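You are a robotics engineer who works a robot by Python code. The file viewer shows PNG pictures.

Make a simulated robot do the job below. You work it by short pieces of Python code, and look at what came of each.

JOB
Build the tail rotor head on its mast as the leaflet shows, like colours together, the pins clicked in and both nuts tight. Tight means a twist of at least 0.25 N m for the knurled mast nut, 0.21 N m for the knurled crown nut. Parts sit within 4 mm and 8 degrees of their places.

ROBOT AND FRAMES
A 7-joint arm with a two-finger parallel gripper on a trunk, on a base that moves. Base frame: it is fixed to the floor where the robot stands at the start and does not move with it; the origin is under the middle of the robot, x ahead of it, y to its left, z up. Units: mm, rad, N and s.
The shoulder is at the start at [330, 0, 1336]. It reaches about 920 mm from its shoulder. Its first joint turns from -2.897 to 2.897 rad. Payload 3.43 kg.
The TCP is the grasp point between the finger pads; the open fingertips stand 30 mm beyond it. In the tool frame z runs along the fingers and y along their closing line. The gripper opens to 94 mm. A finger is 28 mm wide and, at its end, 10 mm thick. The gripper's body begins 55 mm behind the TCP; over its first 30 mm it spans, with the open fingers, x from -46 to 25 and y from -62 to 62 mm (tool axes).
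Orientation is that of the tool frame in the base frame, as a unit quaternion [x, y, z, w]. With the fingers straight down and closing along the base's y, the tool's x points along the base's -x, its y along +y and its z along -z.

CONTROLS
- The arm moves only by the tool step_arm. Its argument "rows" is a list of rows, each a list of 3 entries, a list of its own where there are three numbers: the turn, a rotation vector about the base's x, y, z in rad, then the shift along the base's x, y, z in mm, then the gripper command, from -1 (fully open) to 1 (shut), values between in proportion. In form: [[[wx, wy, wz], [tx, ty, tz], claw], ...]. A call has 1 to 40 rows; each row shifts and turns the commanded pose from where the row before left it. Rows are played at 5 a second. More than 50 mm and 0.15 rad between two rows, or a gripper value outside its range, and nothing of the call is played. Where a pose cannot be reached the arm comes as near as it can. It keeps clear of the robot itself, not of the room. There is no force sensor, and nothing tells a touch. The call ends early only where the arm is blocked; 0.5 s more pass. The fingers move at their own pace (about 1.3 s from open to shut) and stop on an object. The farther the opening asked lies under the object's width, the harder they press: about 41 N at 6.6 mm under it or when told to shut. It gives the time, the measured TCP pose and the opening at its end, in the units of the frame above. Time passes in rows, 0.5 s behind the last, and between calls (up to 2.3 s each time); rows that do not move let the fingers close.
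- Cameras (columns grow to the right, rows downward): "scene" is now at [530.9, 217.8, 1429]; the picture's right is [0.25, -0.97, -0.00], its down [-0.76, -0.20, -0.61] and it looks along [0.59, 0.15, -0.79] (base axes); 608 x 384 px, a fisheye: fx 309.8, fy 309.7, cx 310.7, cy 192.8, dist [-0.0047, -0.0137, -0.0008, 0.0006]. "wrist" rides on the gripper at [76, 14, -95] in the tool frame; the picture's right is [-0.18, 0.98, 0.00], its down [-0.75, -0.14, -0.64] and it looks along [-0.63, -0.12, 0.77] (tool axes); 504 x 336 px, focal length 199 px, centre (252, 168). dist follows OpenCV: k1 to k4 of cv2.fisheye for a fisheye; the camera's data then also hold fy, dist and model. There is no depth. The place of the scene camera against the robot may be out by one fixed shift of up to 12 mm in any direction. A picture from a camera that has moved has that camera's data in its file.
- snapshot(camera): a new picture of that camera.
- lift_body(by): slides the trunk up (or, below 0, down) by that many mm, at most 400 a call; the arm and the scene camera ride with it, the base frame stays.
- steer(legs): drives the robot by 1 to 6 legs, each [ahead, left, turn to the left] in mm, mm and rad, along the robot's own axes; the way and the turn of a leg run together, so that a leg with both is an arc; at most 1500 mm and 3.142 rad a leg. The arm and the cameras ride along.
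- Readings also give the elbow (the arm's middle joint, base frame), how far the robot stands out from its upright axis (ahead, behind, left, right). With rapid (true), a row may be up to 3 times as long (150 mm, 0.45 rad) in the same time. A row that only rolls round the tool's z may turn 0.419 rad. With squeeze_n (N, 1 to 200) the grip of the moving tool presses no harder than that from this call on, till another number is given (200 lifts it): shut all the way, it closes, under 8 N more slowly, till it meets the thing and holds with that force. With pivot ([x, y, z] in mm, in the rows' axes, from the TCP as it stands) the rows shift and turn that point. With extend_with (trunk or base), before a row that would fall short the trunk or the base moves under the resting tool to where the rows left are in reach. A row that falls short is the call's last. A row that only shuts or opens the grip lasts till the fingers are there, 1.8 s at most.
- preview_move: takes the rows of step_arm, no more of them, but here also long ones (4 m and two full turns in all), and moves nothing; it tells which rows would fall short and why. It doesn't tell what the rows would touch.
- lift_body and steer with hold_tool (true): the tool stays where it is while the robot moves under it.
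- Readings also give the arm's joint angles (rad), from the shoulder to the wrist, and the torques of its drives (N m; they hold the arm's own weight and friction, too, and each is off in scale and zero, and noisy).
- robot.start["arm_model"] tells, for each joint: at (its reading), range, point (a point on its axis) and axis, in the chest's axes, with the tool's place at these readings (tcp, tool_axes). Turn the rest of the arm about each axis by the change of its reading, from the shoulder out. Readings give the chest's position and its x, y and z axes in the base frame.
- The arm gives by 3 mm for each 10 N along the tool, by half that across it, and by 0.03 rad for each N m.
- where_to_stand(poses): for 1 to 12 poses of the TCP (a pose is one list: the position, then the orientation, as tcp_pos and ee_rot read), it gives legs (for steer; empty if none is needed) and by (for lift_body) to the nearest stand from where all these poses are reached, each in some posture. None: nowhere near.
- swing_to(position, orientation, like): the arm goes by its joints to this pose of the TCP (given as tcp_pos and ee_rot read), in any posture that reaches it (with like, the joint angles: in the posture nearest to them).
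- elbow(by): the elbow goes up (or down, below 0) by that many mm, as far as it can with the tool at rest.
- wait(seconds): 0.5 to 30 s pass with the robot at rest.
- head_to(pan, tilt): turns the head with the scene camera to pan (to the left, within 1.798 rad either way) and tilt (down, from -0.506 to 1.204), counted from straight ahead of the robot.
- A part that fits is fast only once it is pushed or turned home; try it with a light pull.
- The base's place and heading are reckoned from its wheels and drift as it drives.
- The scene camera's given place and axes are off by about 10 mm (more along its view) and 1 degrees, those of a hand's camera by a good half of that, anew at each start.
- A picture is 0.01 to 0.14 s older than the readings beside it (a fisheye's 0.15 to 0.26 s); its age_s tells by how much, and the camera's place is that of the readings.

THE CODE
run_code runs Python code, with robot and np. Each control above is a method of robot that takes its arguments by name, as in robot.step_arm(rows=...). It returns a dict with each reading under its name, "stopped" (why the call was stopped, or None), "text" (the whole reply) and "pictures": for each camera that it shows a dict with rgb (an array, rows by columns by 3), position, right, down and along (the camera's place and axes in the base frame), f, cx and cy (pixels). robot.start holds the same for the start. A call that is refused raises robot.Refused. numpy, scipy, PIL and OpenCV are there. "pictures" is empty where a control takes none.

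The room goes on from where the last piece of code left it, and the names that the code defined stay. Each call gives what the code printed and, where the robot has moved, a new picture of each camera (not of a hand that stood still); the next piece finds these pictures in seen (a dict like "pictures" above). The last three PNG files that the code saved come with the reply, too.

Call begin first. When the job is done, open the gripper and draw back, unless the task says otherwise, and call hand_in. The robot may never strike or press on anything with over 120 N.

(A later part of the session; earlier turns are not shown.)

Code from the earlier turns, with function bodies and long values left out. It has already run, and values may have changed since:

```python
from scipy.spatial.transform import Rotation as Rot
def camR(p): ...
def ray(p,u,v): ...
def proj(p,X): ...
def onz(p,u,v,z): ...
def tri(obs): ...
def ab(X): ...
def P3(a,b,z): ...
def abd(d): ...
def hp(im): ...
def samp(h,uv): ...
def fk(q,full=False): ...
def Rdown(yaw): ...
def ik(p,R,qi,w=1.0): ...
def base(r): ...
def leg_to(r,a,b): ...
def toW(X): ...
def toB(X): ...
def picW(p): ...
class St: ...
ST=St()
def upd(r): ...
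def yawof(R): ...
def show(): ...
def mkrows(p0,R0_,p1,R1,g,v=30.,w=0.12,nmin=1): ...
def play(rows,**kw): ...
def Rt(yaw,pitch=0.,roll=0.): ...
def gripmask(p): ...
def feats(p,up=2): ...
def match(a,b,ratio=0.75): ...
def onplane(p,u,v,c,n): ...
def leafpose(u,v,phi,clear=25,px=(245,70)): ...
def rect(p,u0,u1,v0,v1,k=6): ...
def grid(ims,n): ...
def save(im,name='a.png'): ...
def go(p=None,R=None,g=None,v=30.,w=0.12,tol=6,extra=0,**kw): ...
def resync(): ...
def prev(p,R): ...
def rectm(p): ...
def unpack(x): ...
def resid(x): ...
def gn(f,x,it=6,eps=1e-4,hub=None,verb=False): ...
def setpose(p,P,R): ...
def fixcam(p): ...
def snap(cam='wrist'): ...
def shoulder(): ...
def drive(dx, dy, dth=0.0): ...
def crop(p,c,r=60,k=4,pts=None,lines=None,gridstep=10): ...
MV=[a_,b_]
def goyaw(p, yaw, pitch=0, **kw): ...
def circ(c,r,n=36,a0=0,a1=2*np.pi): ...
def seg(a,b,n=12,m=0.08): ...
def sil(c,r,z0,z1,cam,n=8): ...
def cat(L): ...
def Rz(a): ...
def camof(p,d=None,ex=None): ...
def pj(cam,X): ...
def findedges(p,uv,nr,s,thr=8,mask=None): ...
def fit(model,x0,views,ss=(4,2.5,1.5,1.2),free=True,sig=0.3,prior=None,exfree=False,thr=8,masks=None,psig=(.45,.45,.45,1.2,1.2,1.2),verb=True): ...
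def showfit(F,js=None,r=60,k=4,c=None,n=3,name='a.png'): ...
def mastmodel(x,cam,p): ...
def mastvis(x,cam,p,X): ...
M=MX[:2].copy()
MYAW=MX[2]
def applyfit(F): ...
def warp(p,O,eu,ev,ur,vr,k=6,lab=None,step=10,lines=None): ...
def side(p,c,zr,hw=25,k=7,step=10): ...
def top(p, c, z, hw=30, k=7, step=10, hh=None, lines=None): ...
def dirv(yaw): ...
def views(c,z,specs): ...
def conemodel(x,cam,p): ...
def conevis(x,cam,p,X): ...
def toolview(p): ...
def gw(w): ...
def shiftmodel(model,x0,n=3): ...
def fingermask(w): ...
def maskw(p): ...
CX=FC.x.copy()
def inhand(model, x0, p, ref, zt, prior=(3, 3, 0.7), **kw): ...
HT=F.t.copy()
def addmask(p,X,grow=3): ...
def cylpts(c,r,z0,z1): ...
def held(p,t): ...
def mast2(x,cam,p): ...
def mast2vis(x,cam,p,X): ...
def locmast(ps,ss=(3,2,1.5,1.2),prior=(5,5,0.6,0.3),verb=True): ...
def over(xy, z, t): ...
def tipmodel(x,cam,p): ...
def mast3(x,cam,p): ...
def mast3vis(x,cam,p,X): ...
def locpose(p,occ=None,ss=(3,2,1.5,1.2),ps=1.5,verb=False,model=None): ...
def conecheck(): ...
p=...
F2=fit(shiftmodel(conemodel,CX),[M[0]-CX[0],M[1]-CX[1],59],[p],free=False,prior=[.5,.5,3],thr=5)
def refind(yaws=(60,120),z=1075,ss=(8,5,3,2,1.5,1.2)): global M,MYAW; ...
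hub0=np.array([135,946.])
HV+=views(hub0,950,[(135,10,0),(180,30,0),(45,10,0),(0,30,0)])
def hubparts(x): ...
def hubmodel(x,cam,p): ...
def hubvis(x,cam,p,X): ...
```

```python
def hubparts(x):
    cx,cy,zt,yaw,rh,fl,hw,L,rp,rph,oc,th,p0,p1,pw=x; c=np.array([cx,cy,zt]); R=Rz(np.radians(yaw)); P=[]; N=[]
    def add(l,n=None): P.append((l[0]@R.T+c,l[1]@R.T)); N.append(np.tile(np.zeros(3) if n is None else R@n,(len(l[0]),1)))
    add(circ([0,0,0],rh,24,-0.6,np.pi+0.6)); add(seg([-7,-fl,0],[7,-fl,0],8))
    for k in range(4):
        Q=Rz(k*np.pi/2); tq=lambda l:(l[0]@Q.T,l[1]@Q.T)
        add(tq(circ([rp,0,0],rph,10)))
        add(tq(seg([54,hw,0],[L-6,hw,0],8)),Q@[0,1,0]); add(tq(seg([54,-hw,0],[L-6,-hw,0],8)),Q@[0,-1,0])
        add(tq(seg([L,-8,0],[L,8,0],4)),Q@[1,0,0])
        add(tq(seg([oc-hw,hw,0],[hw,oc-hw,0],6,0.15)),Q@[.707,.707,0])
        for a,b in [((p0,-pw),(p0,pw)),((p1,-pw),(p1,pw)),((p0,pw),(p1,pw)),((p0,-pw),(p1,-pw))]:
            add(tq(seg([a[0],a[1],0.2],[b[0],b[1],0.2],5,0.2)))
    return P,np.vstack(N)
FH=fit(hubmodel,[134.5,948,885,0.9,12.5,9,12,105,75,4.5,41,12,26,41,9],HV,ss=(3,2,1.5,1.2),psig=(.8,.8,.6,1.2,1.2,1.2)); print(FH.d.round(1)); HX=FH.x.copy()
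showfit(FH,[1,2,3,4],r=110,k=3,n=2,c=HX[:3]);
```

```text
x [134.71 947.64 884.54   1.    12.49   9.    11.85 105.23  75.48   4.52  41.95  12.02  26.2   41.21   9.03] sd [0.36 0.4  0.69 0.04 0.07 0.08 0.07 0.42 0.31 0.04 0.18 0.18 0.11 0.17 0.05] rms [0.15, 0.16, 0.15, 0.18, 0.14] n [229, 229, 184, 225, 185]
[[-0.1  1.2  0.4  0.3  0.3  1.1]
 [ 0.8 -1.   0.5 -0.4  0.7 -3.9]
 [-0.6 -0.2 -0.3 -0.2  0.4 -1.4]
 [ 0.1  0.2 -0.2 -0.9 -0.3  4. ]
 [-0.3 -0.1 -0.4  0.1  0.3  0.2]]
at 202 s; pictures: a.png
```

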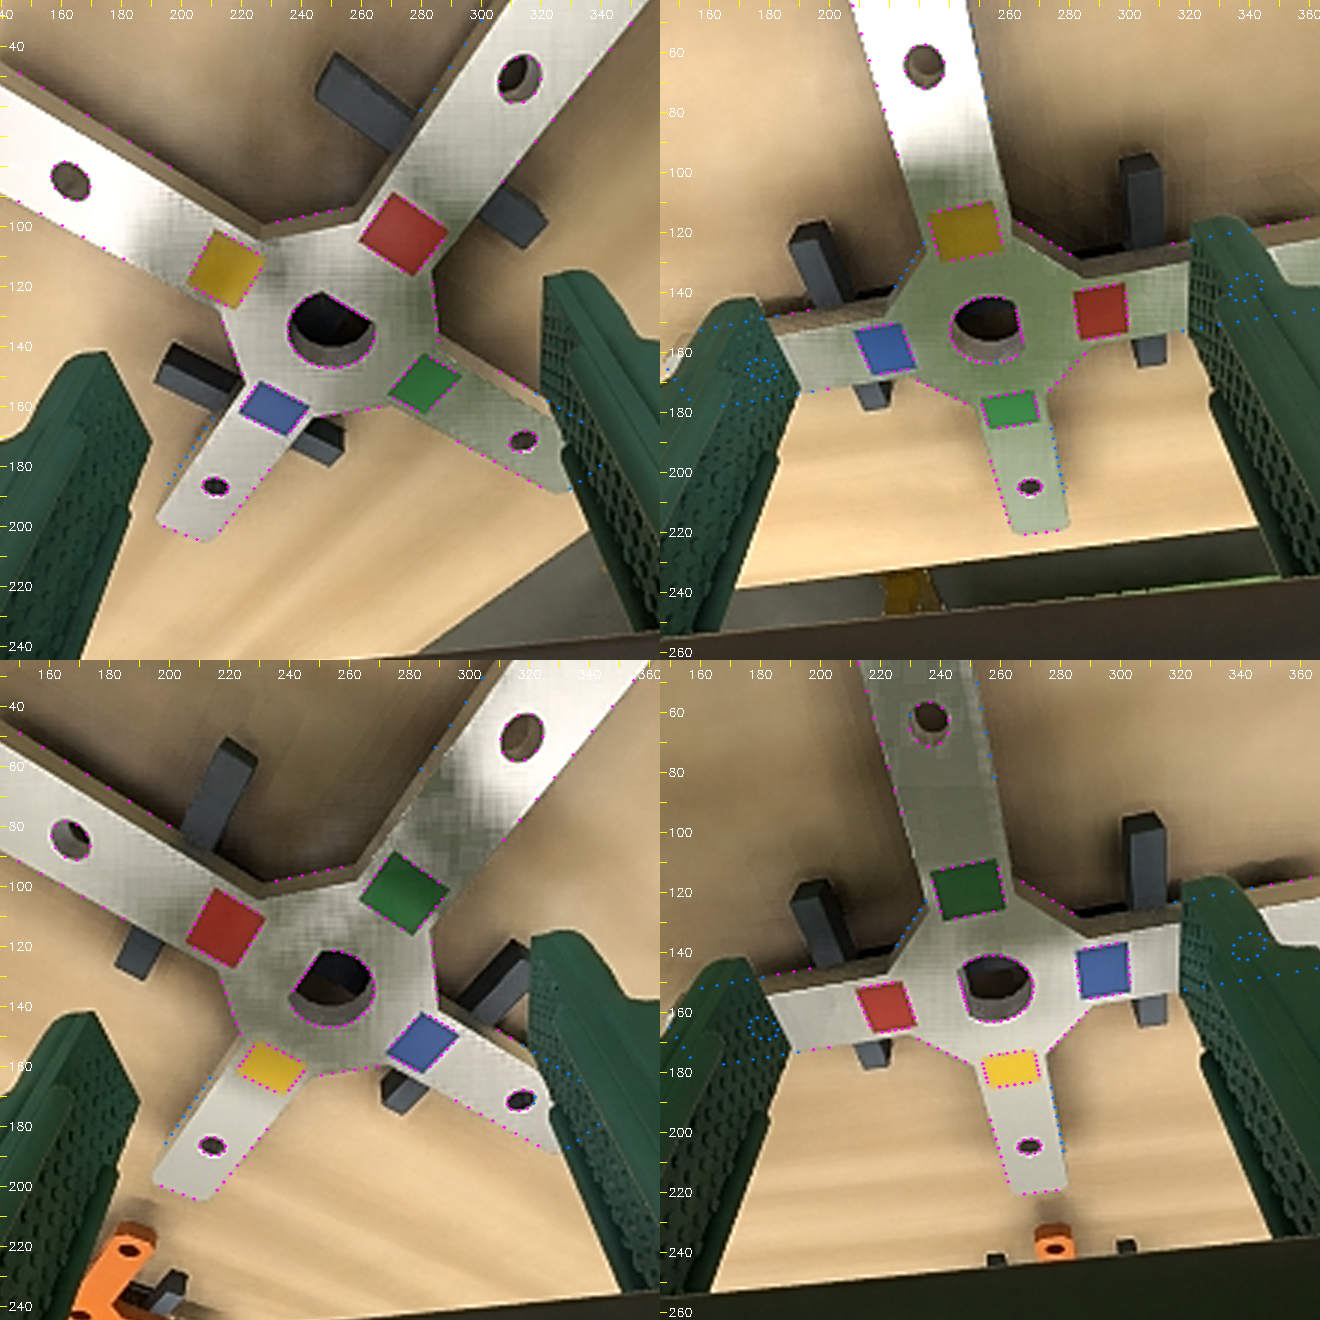

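```python
goyaw(np.r_[HX[:2],950],45+HX[3],g=gw(74))
go(np.r_[HX[:2],920],v=10,extra=1)
def rigid(model,x0,ref):
    # parameters: shift x,y,z and turns (deg) about x,y,z at ref
    ref=np.asarray(ref,float); cache={}
    def m(d,cam,p):
        R=Rot.from_rotvec(np.radians(d[3:6])).as_matrix(); X,T=model(x0,R.T@(cam-ref-d[:3])+ref,p)
        return (X-ref)@R.T+ref+d[:3],T@R.T
    if hasattr(model,'vis'):
        def v(d,cam,p,X):
            R=Rot.from_rotvec(np.radians(d[3:6])).as_matrix()
            return model.vis(x0,R.T@(cam-ref-d[:3])+ref,p,(X-ref-d[:3])@R+ref)
        m.vis=v
    return m
def relfit(model,x0,ref,p,d0=(0,0,0,0,0,0),prior=(3,3,0.7,.05,.05,2),**kw):
    F=fit(rigid(model,x0,ref),d0,[p],free=False,prior=list(prior),**kw)
    F.c=np.asarray(ref)+F.x[:3]; F.Ro=Rot.from_rotvec(np.radians(F.x[3:])).as_matrix()
    F.t=p['R'].T@(F.c-p['P']); F.tR=p['R'].T@F.Ro
    print('in tool',F.t,'world',F.c,F.x[3:]); return F
p=snap(); F=relfit(hubmodel,HX,HX[:3],p)
dxy=(F.c-p['P'])[:2]; dz=(F.c[2]+22.5)-p['P'][2]; print(dxy,dz)
go(ST.cp+np.r_[dxy,dz],v=4,extra=1); p=snap(); F=relfit(hubmodel,HX,HX[:3],p); show()
```

```text
x [ 0.27 -0.05  0.81  0.01 -0.01 -0.08] sd [0.06 0.04 0.1  0.05 0.05 0.04] rms [0.14] n [198]
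in tool [-1.482 -0.862 35.047] world [134.972 947.59  885.346] [ 0.009 -0.013 -0.084]
[1.638 0.448] -12.54750282041789
x [-0.73 -0.51  0.86  0.01 -0.01 -0.02] sd [0.06 0.04 0.09 0.04 0.05 0.04] rms [0.16] n [187]
in tool [ 0.756  0.373 22.841] world [133.977 947.132 885.395] [ 0.009 -0.009 -0.021]
p [134.7 948.3 908.6] yaw 46.2 z-axis [ 0.  0. -1.] w 74.0 q [-0.81  1.19 -1.83  1.08  1.33 -1.18  1.18] t 206.6
at 207 s; pictures: scene, wrist
```

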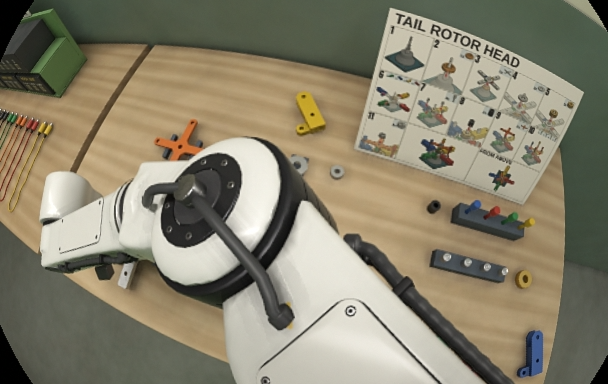

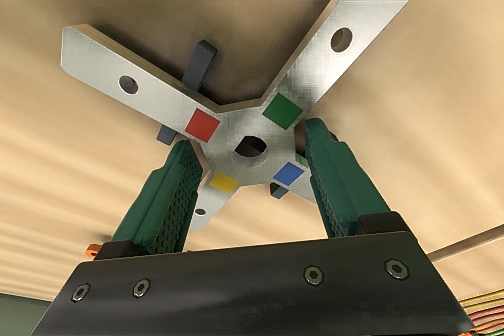

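```python
go(ST.cp+[-0.4,-0.5,-0.5],extra=1)
go(g=1.0,squeeze_n=40,extra=2); show()
go(ST.cp+[0,0,40],v=8,extra=1); p=snap(); show()
F=relfit(hubmodel,HX,HX[:3],p,d0=[0,0,40,0,0,0],prior=(3,3,2,2,2,2)); showfit(F,r=140,k=3,c=F.c);
HT=F.t.copy(); HR=F.tR.copy()
```

```text
p [135.4 947.3 907.5] yaw 46.2 z-axis [ 0.  0. -1.] w 61.7 q [-0.81  1.19 -1.83  1.08  1.33 -1.18  1.19] t 208.8
p [134.  947.6 947.7] yaw 46.2 z-axis [ 0.  0. -1.] w 61.7 q [-0.76  1.24 -1.81  1.2   1.34 -1.24  1.24] t 210.5
x [-0.13 -0.27 40.65 -0.17 -0.25  0.03] sd [0.07 0.05 0.12 0.13 0.18 0.09] rms [0.2] n [155]
in tool [-0.193 -0.114 22.526] world [134.579 947.376 925.192] [-0.167 -0.253  0.031]
at 210 s; pictures: scene, wrist, a.png
```

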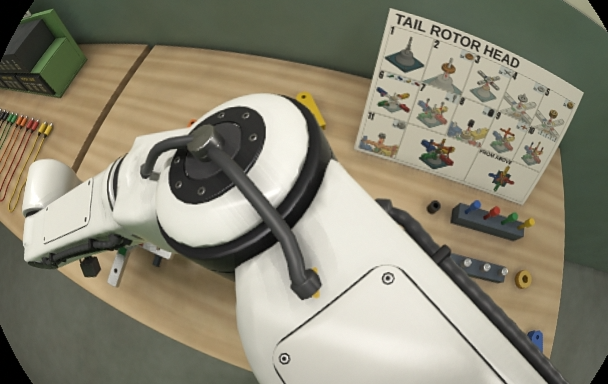

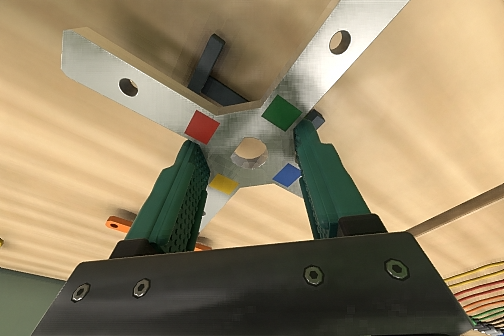

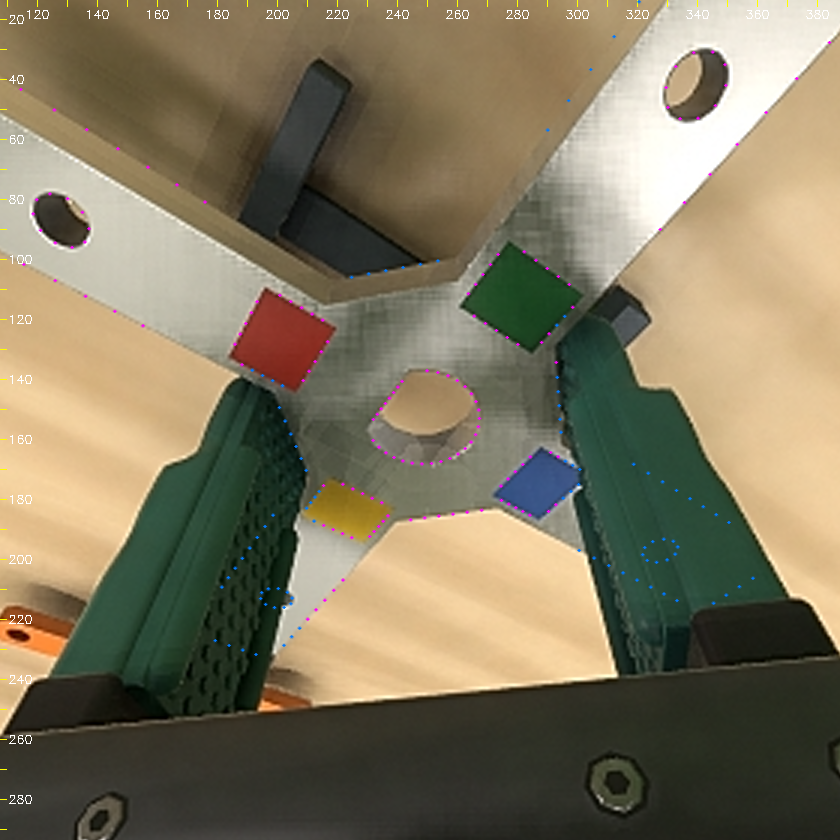

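```python
OCC=[cylpts(M,26,920,934)]
def boxpts(x0,x1,y0,y1,z0,z1): return np.array([[x,y,z] for x in (x0,x1) for y in (y0,y1) for z in (z0,z1)],float)
def hubocc(c,R):
    return [boxpts(-105,105,-12,12,-12,0)@R.T+c,boxpts(-12,12,-105,105,-12,0)@R.T+c,cylpts([0,0],32,-12,0)@R.T+c]
def hubcheck(refit=False):
    global HT,HR
    p=snap()
    Ro=p['R']@HR@Rz(np.radians(HX[3])); h=held(p,HT)
    F=locpose(p,hubocc(h,Ro))
    if refit:
        F2=relfit(hubmodel,HX,HX[:3],p,d0=np.r_[held(p,HT)-HX[:3],np.degrees(Rot.from_matrix(p['R']@HR).as_rotvec())],prior=(2,2,1,1,1,1),ss=(2,1.5,1.2),verb=False)
    Ro=p['R']@HR@Rz(np.radians(HX[3])); hb=held(p,HT)-12*Ro[:,2]; d=M-hb[:2]; dy=MYAW-np.degrees(np.arctan2(Ro[1,0],Ro[0,0]))
    print('bottom z',round(hb[2],1),'need',d,'dyaw',round(dy,2),'up',Ro[:,2],'P-cmd',p['P']-ST.cp,F.rms,F.n); return p,F,d,dy
go([ST.cp[0],ST.cp[1],1075],v=20); go(over(M,1075,HT),v=25); go(over(M,1060,HT),v=8,extra=1)
p,F,d,dy=hubcheck()
if np.linalg.norm(d)<2.5:
    go(np.r_[ST.cp[:2]+d*0.6,1010],Rz(np.radians(dy))@ST.cR,v=8,extra=1); p,F,d,dy=hubcheck()
    go(np.r_[ST.cp[:2]+d*0.8,990],v=5,extra=2); p,F,d,dy=hubcheck()
    go(np.r_[ST.cp[:2]+d*0.8,984],v=3,extra=2); p,F,d,dy=hubcheck(True)
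showfit(F,r=130,k=3,c=[M[0],M[1],950]);
```

```text
bottom z 1025.7 need [1.165 1.481] dyaw -0.02 up [-0.005  0.003  1.   ] P-cmd [-1.24  -1.434  0.191] [0.12] [57]
bottom z 976.2 need [ 0.078 -0.102] dyaw 0.05 up [-0.005  0.003  1.   ] P-cmd [-0.843 -0.733  0.719] [0.18] [77]
bottom z 956.1 need [-0.377 -0.771] dyaw 0.04 up [-0.004  0.004  1.   ] P-cmd [-0.43   0.045  0.673] [0.16] [86]
in tool [-0.17  -0.065 22.416] world [178.806 627.413 962.1  ] [0.119 0.025 0.249]
bottom z 950.0 need [ 0.62  -0.065] dyaw 0.0 up [-0.004  0.004  1.   ] P-cmd [-1.129 -0.046  0.517] [0.14] [88]
at 221 s; pictures: scene, wrist, a.png
```

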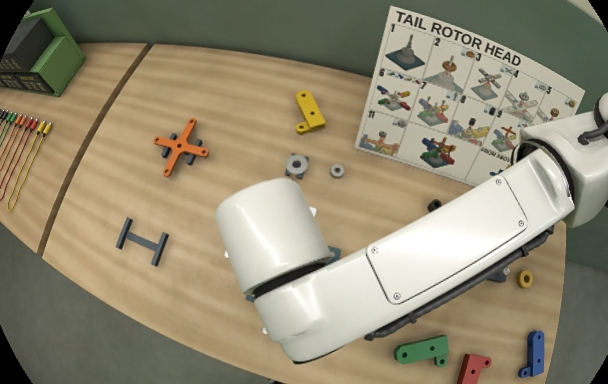

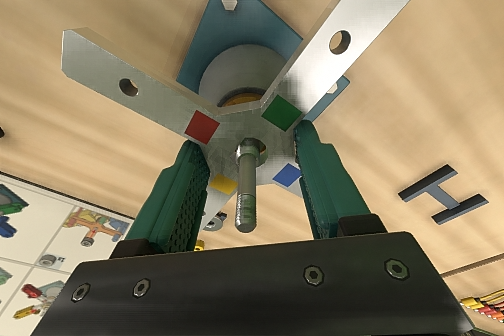

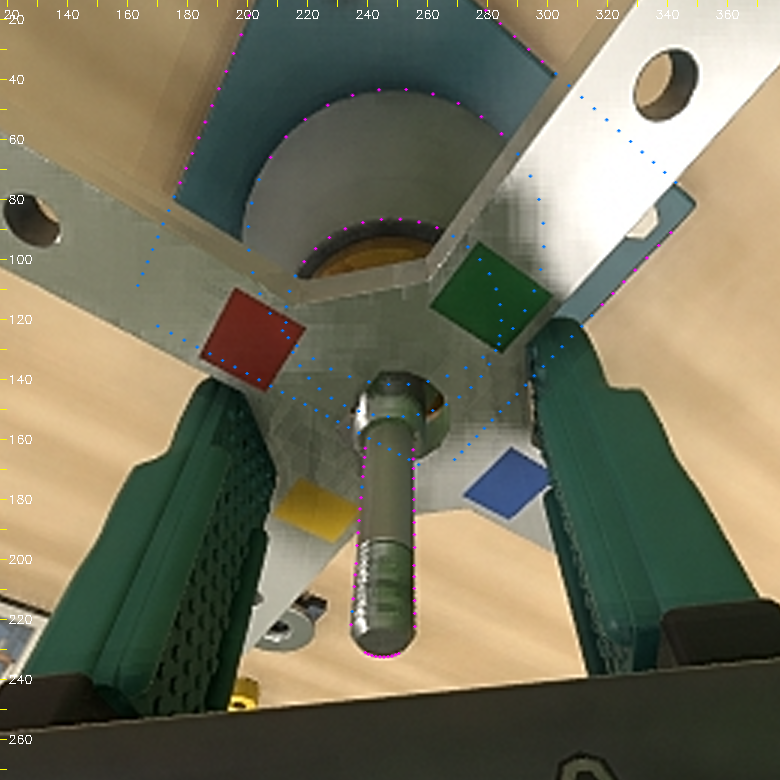

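```python
go(ST.cp+np.r_[d*0.6,-3.5],v=2,extra=2); p,F,d,dy=hubcheck()
for i in range(3):
    if np.linalg.norm(d)<0.3: break
    go(ST.cp+np.r_[d*0.6,0],v=2,extra=2); p,F,d,dy=hubcheck()
go(ST.cp+np.r_[d*0.5,-4],v=1,extra=2); p,F,d,dy=hubcheck(True); print(ST.tau)
```

```text
bottom z 947.1 need [-0.337  0.825] dyaw 0.01 up [-0.003  0.004  1.   ] P-cmd [-0.506 -0.891  1.085] [0.21] [89]
bottom z 947.3 need [-0.191 -0.18 ] dyaw 0.03 up [-0.004  0.004  1.   ] P-cmd [-0.487 -0.401  1.29 ] [0.2] [86]
in tool [-0.172 -0.076 22.417] world [179.766 627.726 954.647] [0.083 0.027 0.233]
bottom z 942.5 need [-0.328 -0.381] dyaw -0.01 up [-0.004  0.005  1.   ] P-cmd [-0.249 -0.087  0.564] [0.21] [75]
[-2.72 19.74  8.9   4.39 -1.08  0.02  0.1 ]
at 224 s; pictures: scene, wrist
```

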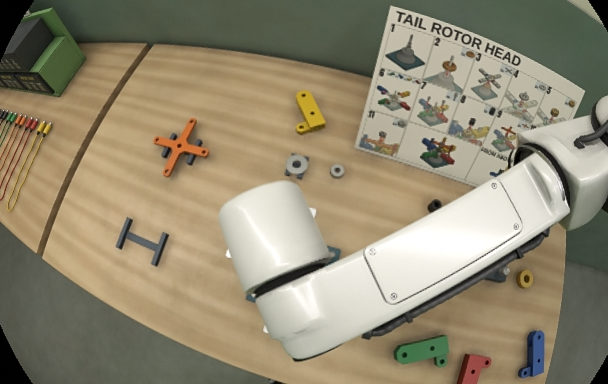

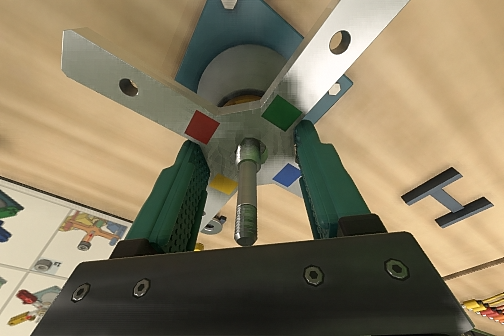

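```python
go(ST.cp+np.r_[d*0.5,-7],v=1.5,extra=2); p,F,d,dy=hubcheck(True); print(ST.tau)
for i in range(2):
    go(ST.cp+[0,0,-2],v=1,extra=2); p,F,d,dy=hubcheck(True); print(ST.tau,ST.p)
```

```text
in tool [-0.185 -0.083 22.435] world [179.295 626.984 947.649] [ 0.193 -0.203  0.064]
bottom z 935.6 need [0.118 0.34 ] dyaw 0.14 up [-0.007  0.002  1.   ] P-cmd [-0.641 -0.688  0.583] [0.26] [69]
[-2.49 18.29  7.88  5.67 -0.61 -0.12  0.21]
in tool [-0.171 -0.069 22.43 ] world [179.361 627.013 945.361] [ 0.089 -0.023  0.162]
bottom z 933.3 need [0.068 0.332] dyaw 0.04 up [-0.004  0.004  1.   ] P-cmd [-0.49  -0.623  0.291] [0.16] [68]
[-2.56 18.9   8.74  4.31 -0.95 -0.11  0.11] [180.348 627.02  967.8  ]
in tool [-0.172 -0.064 22.429] world [179.406 627.045 945.45 ] [ 0.086 -0.015  0.162]
bottom z 933.4 need [0.02  0.305] dyaw 0.05 up [-0.004  0.004  1.   ] P-cmd [-0.443 -0.592  2.379] [0.15] [68]
[-3.02 17.91  7.32  3.56 -0.83 -0.02  0.08] [180.412 627.097 967.8  ]
at 227 s; pictures: scene, wrist
```

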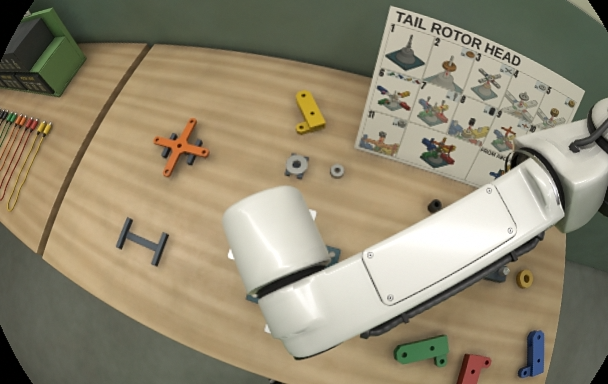

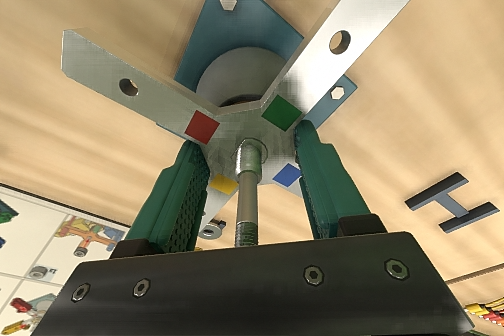

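```python
go(ST.cp+[0,0,2],extra=1); go(g=gw(74),extra=3)
go(ST.cp+[0,0,50],v=10,extra=1); p=snap()
HUBZ=945.3
HM=HX.copy(); HM[:2]=M; HM[2]=HUBZ; HM[3]=MYAW
OCC=hubocc(np.r_[M,HUBZ],Rz(np.radians(MYAW)))
locpose(p); F=relfit(hubmodel,HM,HM[:3],p,prior=(2,2,1,1,1,2))
go([ST.cp[0],ST.cp[1],1075],v=20)
w0=onz(MV[9],303,178,875); cn0=onz(MV[9],263,186,870); print(w0,cn0)
goyaw(np.r_[w0[:2],1075],45,g=-1)
WV=views((w0+cn0)/2,950,[(45,0,0),(0,20,0),(-30,0,0)])
save(np.hstack([top(q,(w0+cn0)/2,875,35,6,hh=70) for q in WV]))
```

```text
x [-0.15 -0.32  0.38 -0.27  0.01 -0.05] sd [0.06 0.06 0.16 0.18 0.22 0.07] rms [0.15] n [187]
in tool [-0.084  0.415 72.369] world [179.38  626.959 945.676] [-0.275  0.006 -0.049]
[381.447 691.175 875.   ] [393.566 611.577 870.   ]
at 239 s; pictures: scene, wrist, a.png
```

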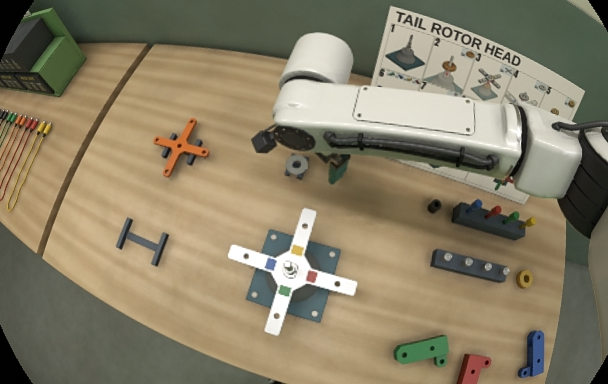

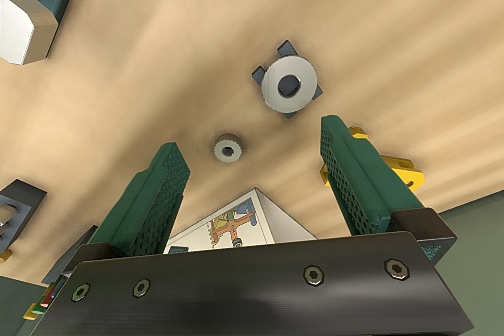

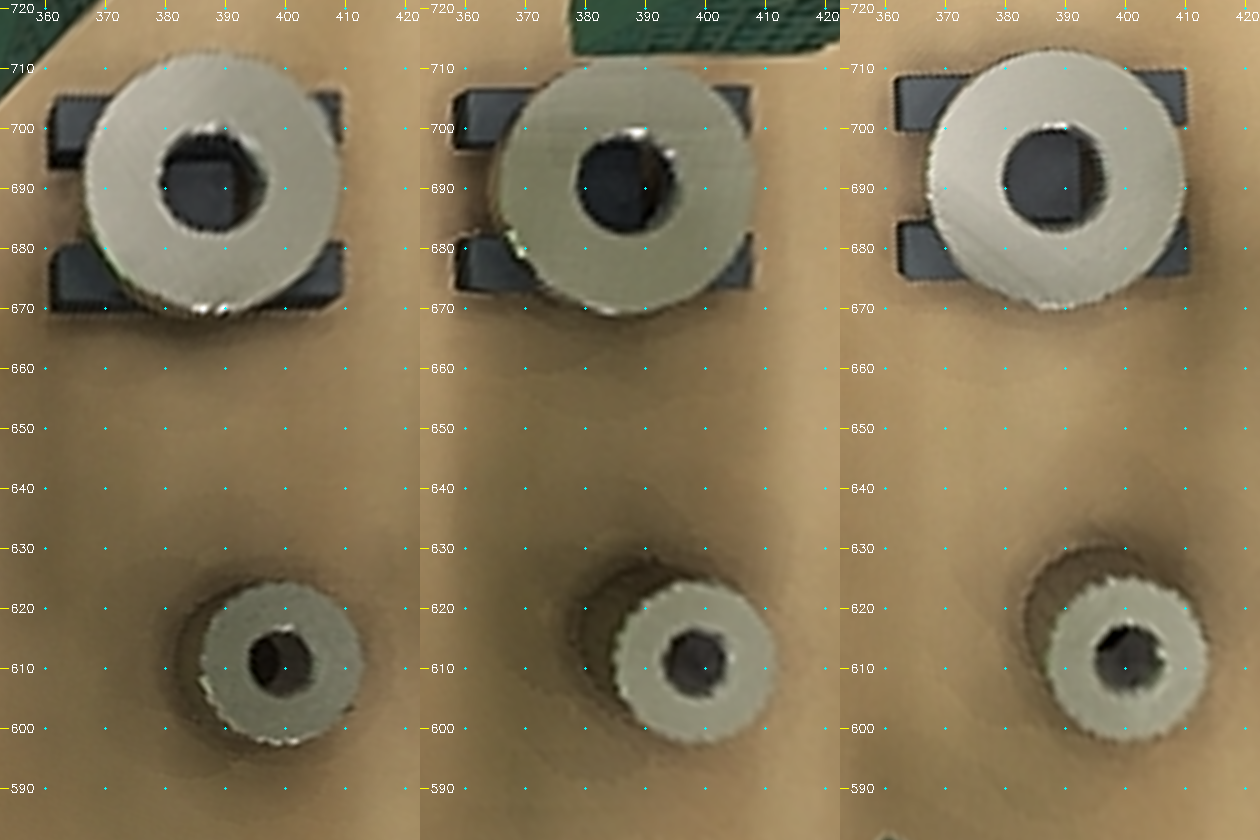

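```python
def ringmodel(x,cam,p):
    cx,cy,zt,ro,ri,h=x
    return cat([circ([cx,cy,zt],ri,20),circ([cx,cy,zt],ro,32),circ([cx,cy,zt-h],ro,32)])
def ringvis(x,cam,p,X):
    d=np.r_[x[:2]-cam[:2],0]; d/=np.linalg.norm(d); u=(X-np.r_[x[:2],0])@d; ok=np.ones(len(X),bool)
    ok[52:]=u[52:]<-0.5*x[3]
    if x[5]<6: ok[20:52]=u[20:52]>-0.1*x[3]
    return ok
ringmodel.vis=ringvis
FW=fit(ringmodel,[387.5,691,875.3,21.2,8.7,4],WV,ss=(3,2,1.5,1.2),prior=[5,5,3,2,2,1]); WX=FW.x.copy()
FN=fit(ringmodel,[398,611,873,13.5,5.3,13],WV,ss=(3,2,1.5,1.2),prior=[5,5,3,2,2,3],thr=5); CNX=FN.x.copy()
save(np.vstack([showfit(FW,r=40,k=6,name=None),showfit(FN,r=40,k=6,name=None)]))
```

```text
x [388.33 691.39 874.21  21.33   8.78   1.29] sd [0.54 0.33 1.05 0.16 0.09 0.45] rms [0.3, 0.27, 0.34] n [48, 42, 47]
x [400.4  610.5  872.93  13.51   5.5   12.46] sd [0.6  0.41 1.04 0.1  0.07 0.27] rms [0.22, 0.16, 0.15] n [61, 61, 62]
at 239 s; pictures: a.png
```

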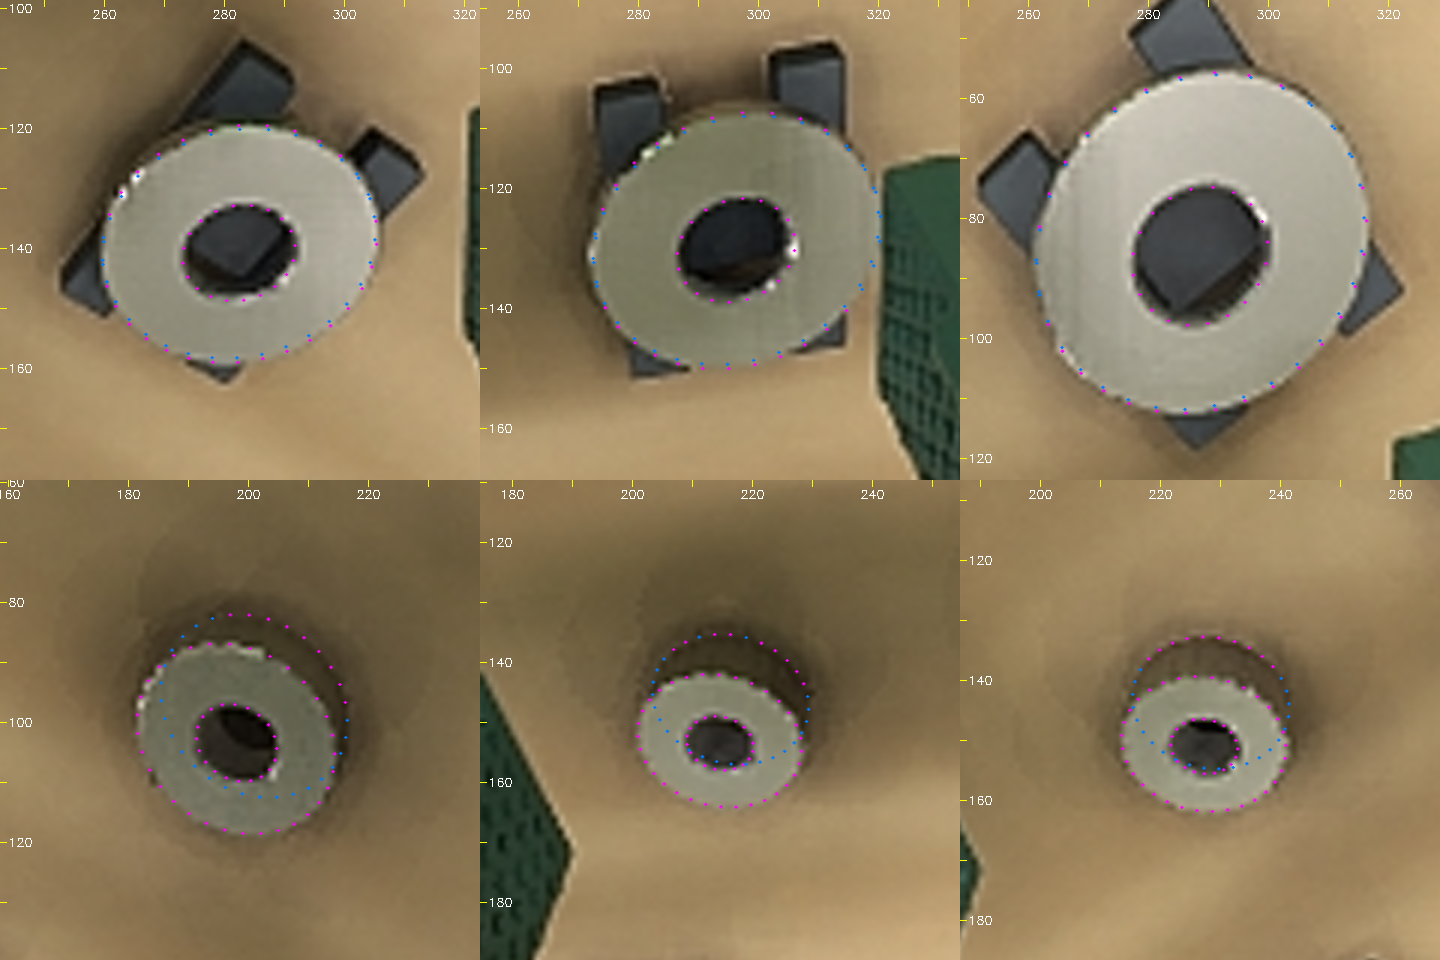

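```python
def discmodel(x,cam,p):
    cx,cy,zt,ro,ri=x
    return cat([circ([cx,cy,zt],ri,24),circ([cx,cy,zt],ro,36)])
goyaw(np.r_[WX[:2],935],1,g=gw(58),extra=1); a1=snap()
go(np.r_[WX[:2],912],v=8,extra=1); a2=snap()
FW=fit(discmodel,WX[:5],WV+[a1,a2],ss=(2,1.5,1.2)); WX=FW.x.copy()
F=relfit(discmodel,WX,WX[:3],a2,prior=(2,2,.5,.05,.05,.01))
dxy=(F.c-a2['P'])[:2]; dz=(F.c[2]+25)-a2['P'][2]; print(dxy,dz)
go(ST.cp+np.r_[dxy*0.7,dz],v=4,extra=1); p=snap(); F=relfit(discmodel,WX,WX[:3],p,prior=(2,2,.5,.05,.05,.01)); show(); showfit(F,r=70,k=6);
```

```text
x [387.68 690.99 874.49  21.51   8.53] sd [0.45 0.22 0.83 0.12 0.07] rms [0.22, 0.23, 0.27, 0.28, 0.36] n [60, 54, 57, 60, 59]
x [-0.54 -0.1   0.2   0.   -0.   -0.  ] sd [0.18 0.09 0.31 0.05 0.05 0.01] rms [0.29] n [58]
in tool [ 0.669 -0.733 38.854] world [387.142 690.886 874.682] [ 0.001 -0.001 -0.   ]
[-0.631 -0.855] -13.852115397641455
x [-1.14  0.36  0.15  0.    0.   -0.  ] sd [0.18 0.09 0.26 0.05 0.05 0.01] rms [0.26] n [56]
in tool [ 0.575  0.692 24.297] world [386.548 691.346 874.64 ] [ 0.001  0.001 -0.   ]
p [387.3 691.7 899.2] yaw 1.0 z-axis [ 0.001 -0.002 -1.   ] w 58.0 q [ 0.02  1.19 -1.95  1.48  1.2  -1.19  1.59] t 242.3
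at 242 s; pictures: scene, wrist, a.png
```

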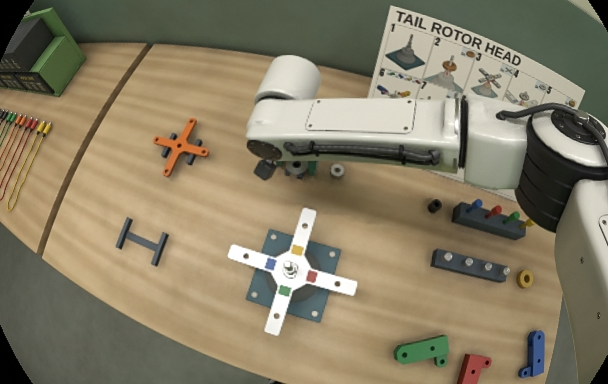

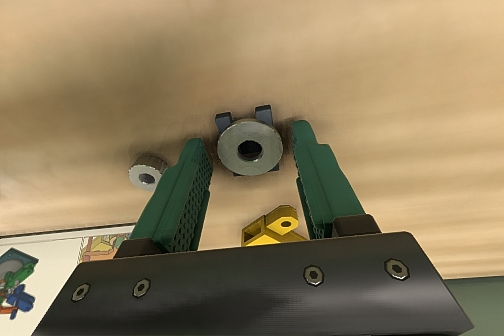

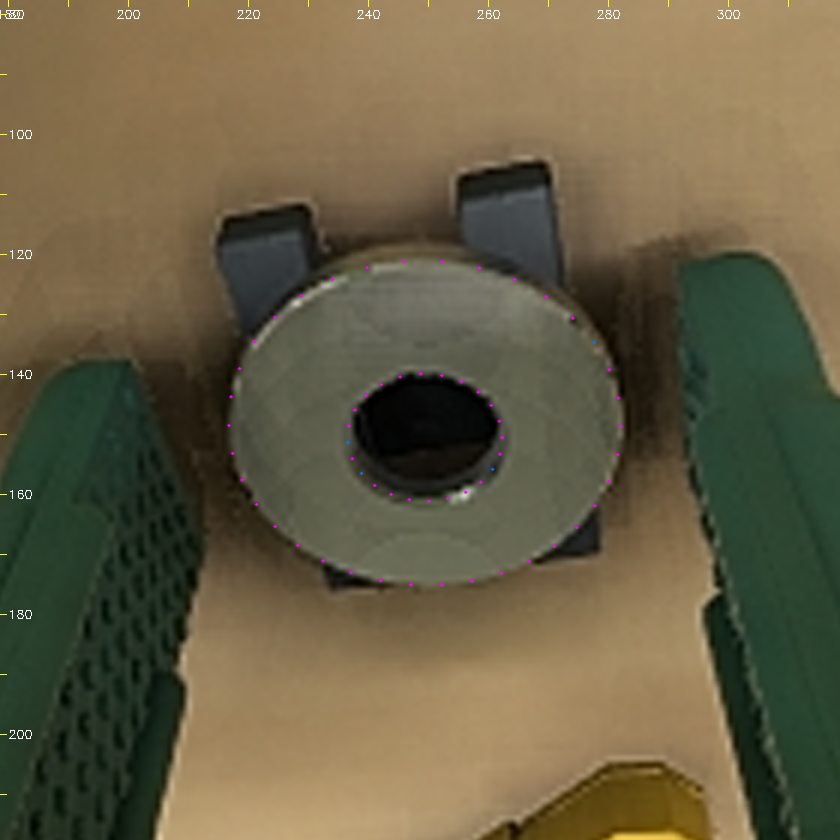

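```python
go(ST.cp+[-0.3,0.4,0.5],extra=1)
go(g=1.0,squeeze_n=20,extra=2); show()
go(ST.cp+[0,0,40],v=8,extra=1); p=snap(); show()
F=relfit(discmodel,WX,WX[:3],p,d0=[-1,0,40,0,0,0],prior=(3,3,.7,3,3,.01)); showfit(F,r=70,k=6,c=F.c);
HT=F.t.copy()
```

```text
p [386.9 691.9 899.8] yaw 1.0 z-axis [-0.    -0.004 -1.   ] w 42.6 q [ 0.02  1.19 -1.94  1.48  1.2  -1.2   1.59] t 244.7
p [387.3 690.7 939.3] yaw 1.0 z-axis [-0.    -0.004 -1.   ] w 42.6 q [ 0.05  1.23 -1.9   1.56  1.22 -1.25  1.61] t 246.4
x [-0.93  0.53 39.9  -0.96  0.38 -0.  ] sd [0.4  0.15 0.6  0.81 0.66 0.01] rms [0.26] n [41]
in tool [ 0.328  0.694 24.501] world [386.755 691.514 914.387] [-0.962  0.38  -0.   ]
at 246 s; pictures: scene, wrist, a.png
```

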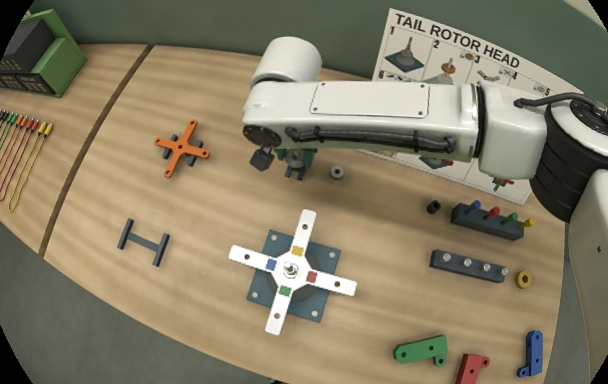

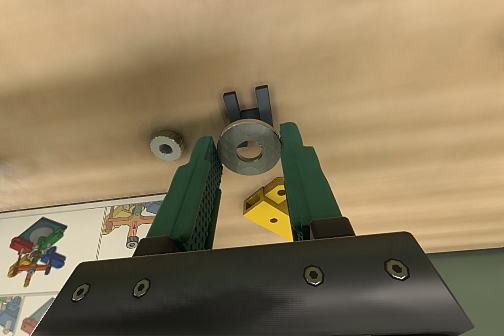

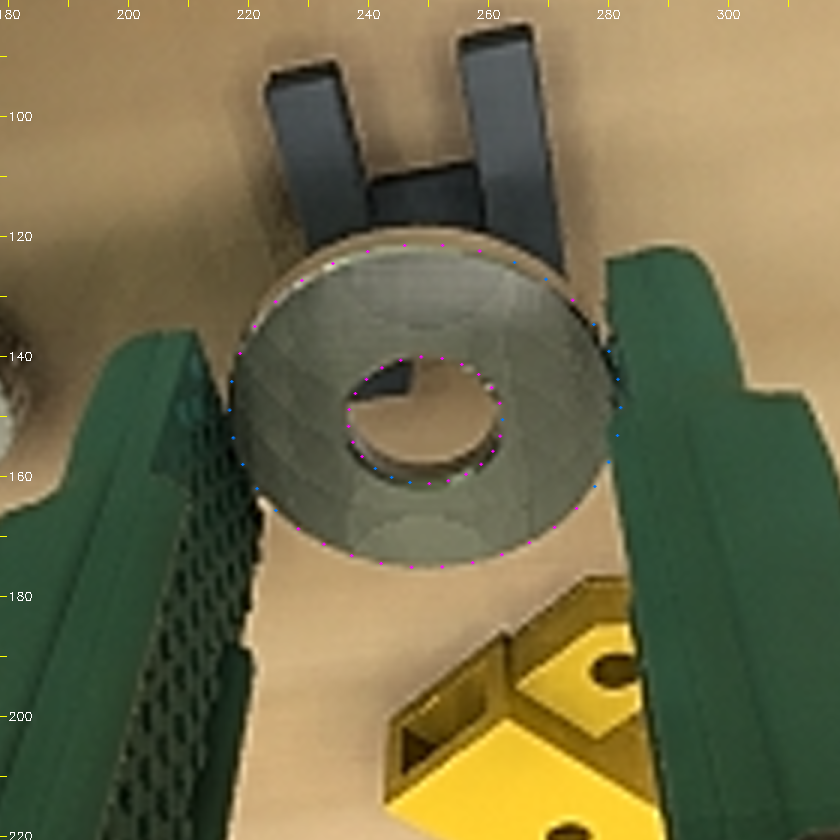

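```python
def ringcheck(ro,h,model=None):
    p=snap(); c=held(p,HT); F=locpose(p,[cylpts(c,ro,c[2]-h,c[2])],model=model)
    hb=held(p,HT+[0,0,h]); d=M-hb[:2]; print('bottom z',round(hb[2],1),'need',d,'P-cmd',p['P']-ST.cp,F.rms,F.n,'tilt',p['R'][:2,2]); return p,F,d
def descend(check,zs,gain=0.7,v=3,tol=0.3,tries=3):
    p,F,d=check()
    for z in zs:
        go(np.r_[ST.cp[:2]+d*gain,z],v=max(v,abs(z-ST.cp[2])/6),extra=2); p,F,d=check()
    for i in range(tries):
        if np.linalg.norm(d)<tol: break
        go(ST.cp+np.r_[d*0.6,0],extra=2); p,F,d=check()
    return p,F,d
go([ST.cp[0],ST.cp[1],1070],v=20); goyaw(np.r_[M,1070],46); go(over(M,1054,HT),v=8,extra=1)
chk=lambda: ringcheck(22,3)
p,F,d=chk()
if np.linalg.norm(d)<2:
    p,F,d=descend(chk,[1015,1004,999.5])
showfit(F,r=130,k=3,c=[M[0],M[1],950]);
```

```text
bottom z 1027.5 need [1.028 0.672] P-cmd [-1.046 -0.708  0.952] [0.12] [57] tilt [0.001 0.001]
bottom z 1027.4 need [1.031 0.672] P-cmd [-1.05  -0.708  0.95 ] [0.13] [57] tilt [0.001 0.001]
bottom z 988.0 need [-0.179 -0.736] P-cmd [-0.543  0.195  0.494] [0.18] [77] tilt [-0.     0.003]
bottom z 976.4 need [-0.048  0.154] P-cmd [-0.527 -0.148 -0.086] [0.15] [83] tilt [-0.001  0.001]
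bottom z 972.9 need [-0.065  0.278] P-cmd [-0.471 -0.388  0.898] [0.19] [83] tilt [-0.001  0.002]
at 255 s; pictures: scene, wrist, a.png
```

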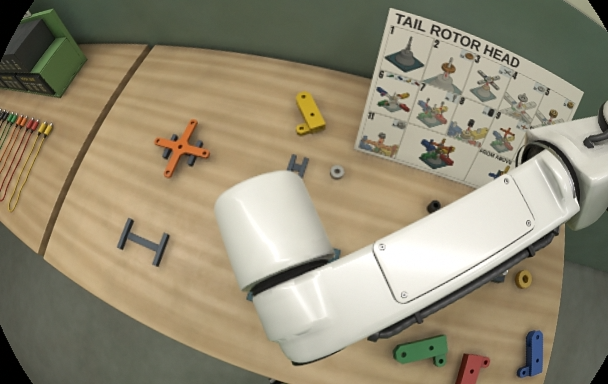

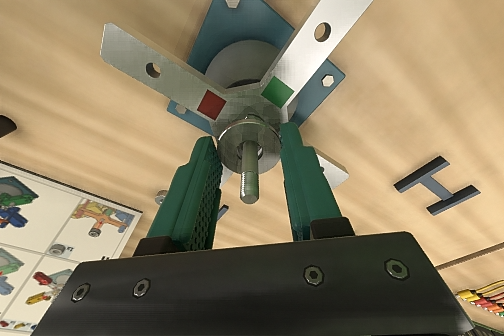

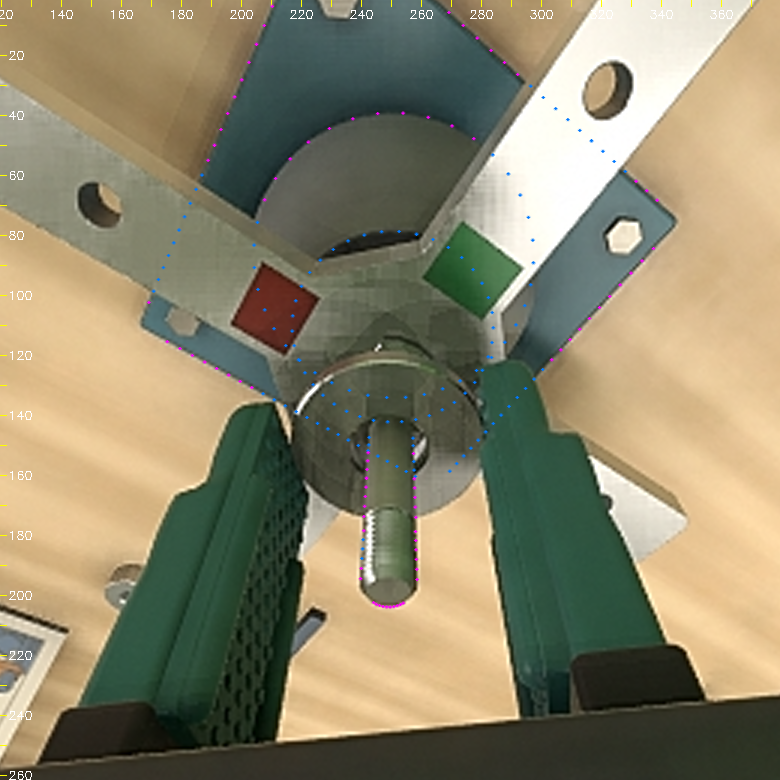

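```python
def wfit(p):
    c=held(p,HT); return relfit(discmodel,WX,WX[:3],p,d0=np.r_[c-WX[:3],0,0,0],prior=(1,1,1,5,5,.01),ss=(2,1.5,1.2),verb=False)
go(ST.cp+np.r_[d*0.5,-8],v=1.5,extra=2); p,F,d=chk(); F2=wfit(p)
if abs(F2.t[2]-HT[2])<1.2 and np.abs(F2.x[3:5]).max()<4 and p['P'][2]-ST.cp[2]<1.8:
    go(np.r_[ST.cp[:2]+d*0.6,983],v=2,extra=2); p,F,d=chk(); F2=wfit(p)
    go(np.r_[ST.cp[:2]+d*0.6,976],v=2,extra=2); p,F,d=chk(); F2=wfit(p)
showfit(F2,r=70,k=6);
```

```text
bottom z 967.0 need [1.399 0.643] P-cmd [-1.838 -0.866  3.036] [0.18] [93] tilt [-0.003  0.001]
in tool [ 0.466  1.061 24.628] world [177.776 626.791 969.913] [-1.308  2.922  0.   ]
at 257 s; pictures: scene, wrist, a.png
```

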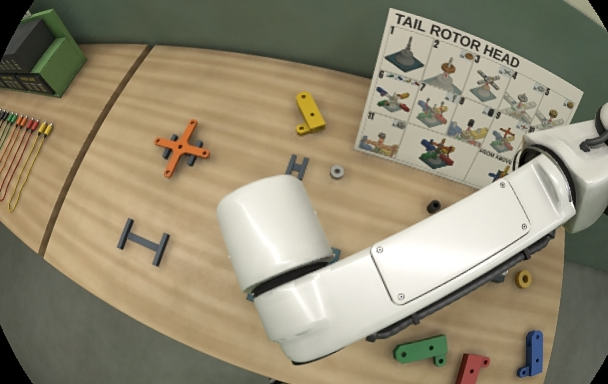

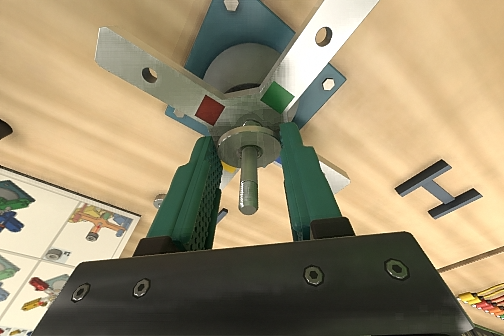

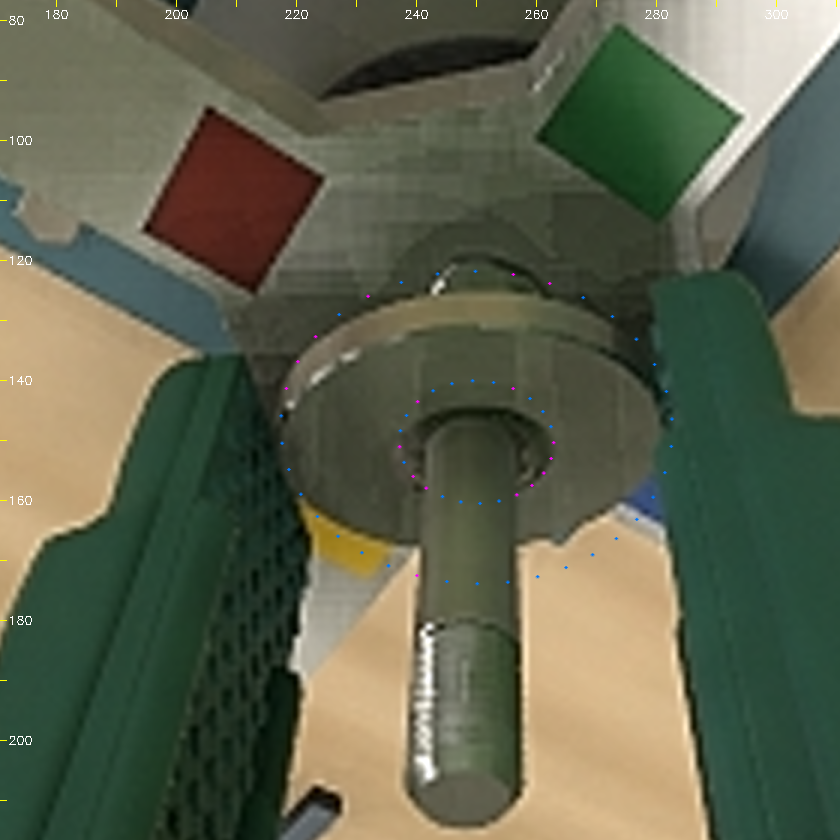

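```python
go(ST.cp+[0,0,10],v=3,extra=2); p,F,d=chk()
def disc2(x,cam,p):
    cx,cy,zt,ro,ri,h=x; a=np.arctan2(cy-cam[1],cx-cam[0])
    return cat([circ([cx,cy,zt],ri,14,a+0.9,a+2*np.pi-0.9),circ([cx,cy,zt],ro,30,a+0.35,a+2*np.pi-0.35),circ([cx,cy,zt-h],ro+0.4,12,a+np.pi-0.9,a+np.pi+0.9)])
ax=p['R'][:,1]
res=[]
for tl in (-24,-20,-16,16,20,24):
    F2=relfit(disc2,np.r_[WX,3.],WX[:3],p,d0=np.r_[held(p,HT)-WX[:3],ax*tl],prior=(1,1,.7,5,5,5),ss=(3,2,1.5,1.2),thr=5); res.append(F2)
F2=max(res,key=lambda F:F.n[0]/(0.2+F.rms[0])); print(F2.x,F2.t); showfit(F2,r=60,k=7);
```

```text
bottom z 974.5 need [-0.502  0.204] P-cmd [-0.034 -0.437  0.55 ] [0.18] [83] tilt [0.    0.001]
x [-207.12  -63.5   103.32   17.6   -16.4     0.08] sd [0.4  0.3  0.62 1.69 2.76 4.9 ] rms [0.86] n [22]
in tool [-0.344  0.604 24.245] world [180.559 627.492 977.806] [ 17.604 -16.404   0.084]
x [-207.88  -63.88  103.1    14.43  -12.86    0.14] sd [0.35 0.3  0.63 2.97 4.19 4.96] rms [0.64] n [16]
in tool [ 0.46   0.88  24.462] world [179.802 627.108 977.588] [ 14.428 -12.856   0.145]
x [-208.37  -64.34  102.77   13.01  -11.      0.15] sd [0.3  0.27 0.6  3.9  1.83 4.96] rms [0.49] n [16]
in tool [ 1.132  0.91  24.794] world [179.313 626.645 977.256] [ 13.015 -10.997   0.153]
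x [-207.24  -63.81  103.34  -13.48   13.58   -0.04] sd [0.34 0.22 0.57 0.77 0.75 4.93] rms [0.27] n [35]
in tool [-0.041  0.468 24.225] world [180.446 627.18  977.826] [-13.476  13.579  -0.042]
x [-207.26  -63.81  103.38  -13.53   13.64   -0.05] sd [0.34 0.22 0.57 0.78 0.75 4.93] rms [0.31] n [35]
in tool [-0.024  0.48  24.18 ] world [180.426 627.176 977.87 ] [-13.532  13.642  -0.054]
x [-207.29  -63.82  103.42  -13.57   13.69   -0.07] sd [0.34 0.22 0.57 0.78 0.76 4.93] rms [0.29] n [35]
in tool [ 0.005  0.497 24.149] world [180.393 627.167 977.902] [-13.57   13.686  -0.066]
[-207.236  -63.808  103.34   -13.476   13.579   -0.042] [-0.041  0.468 24.225]
at 258 s; pictures: scene, wrist, a.png
```

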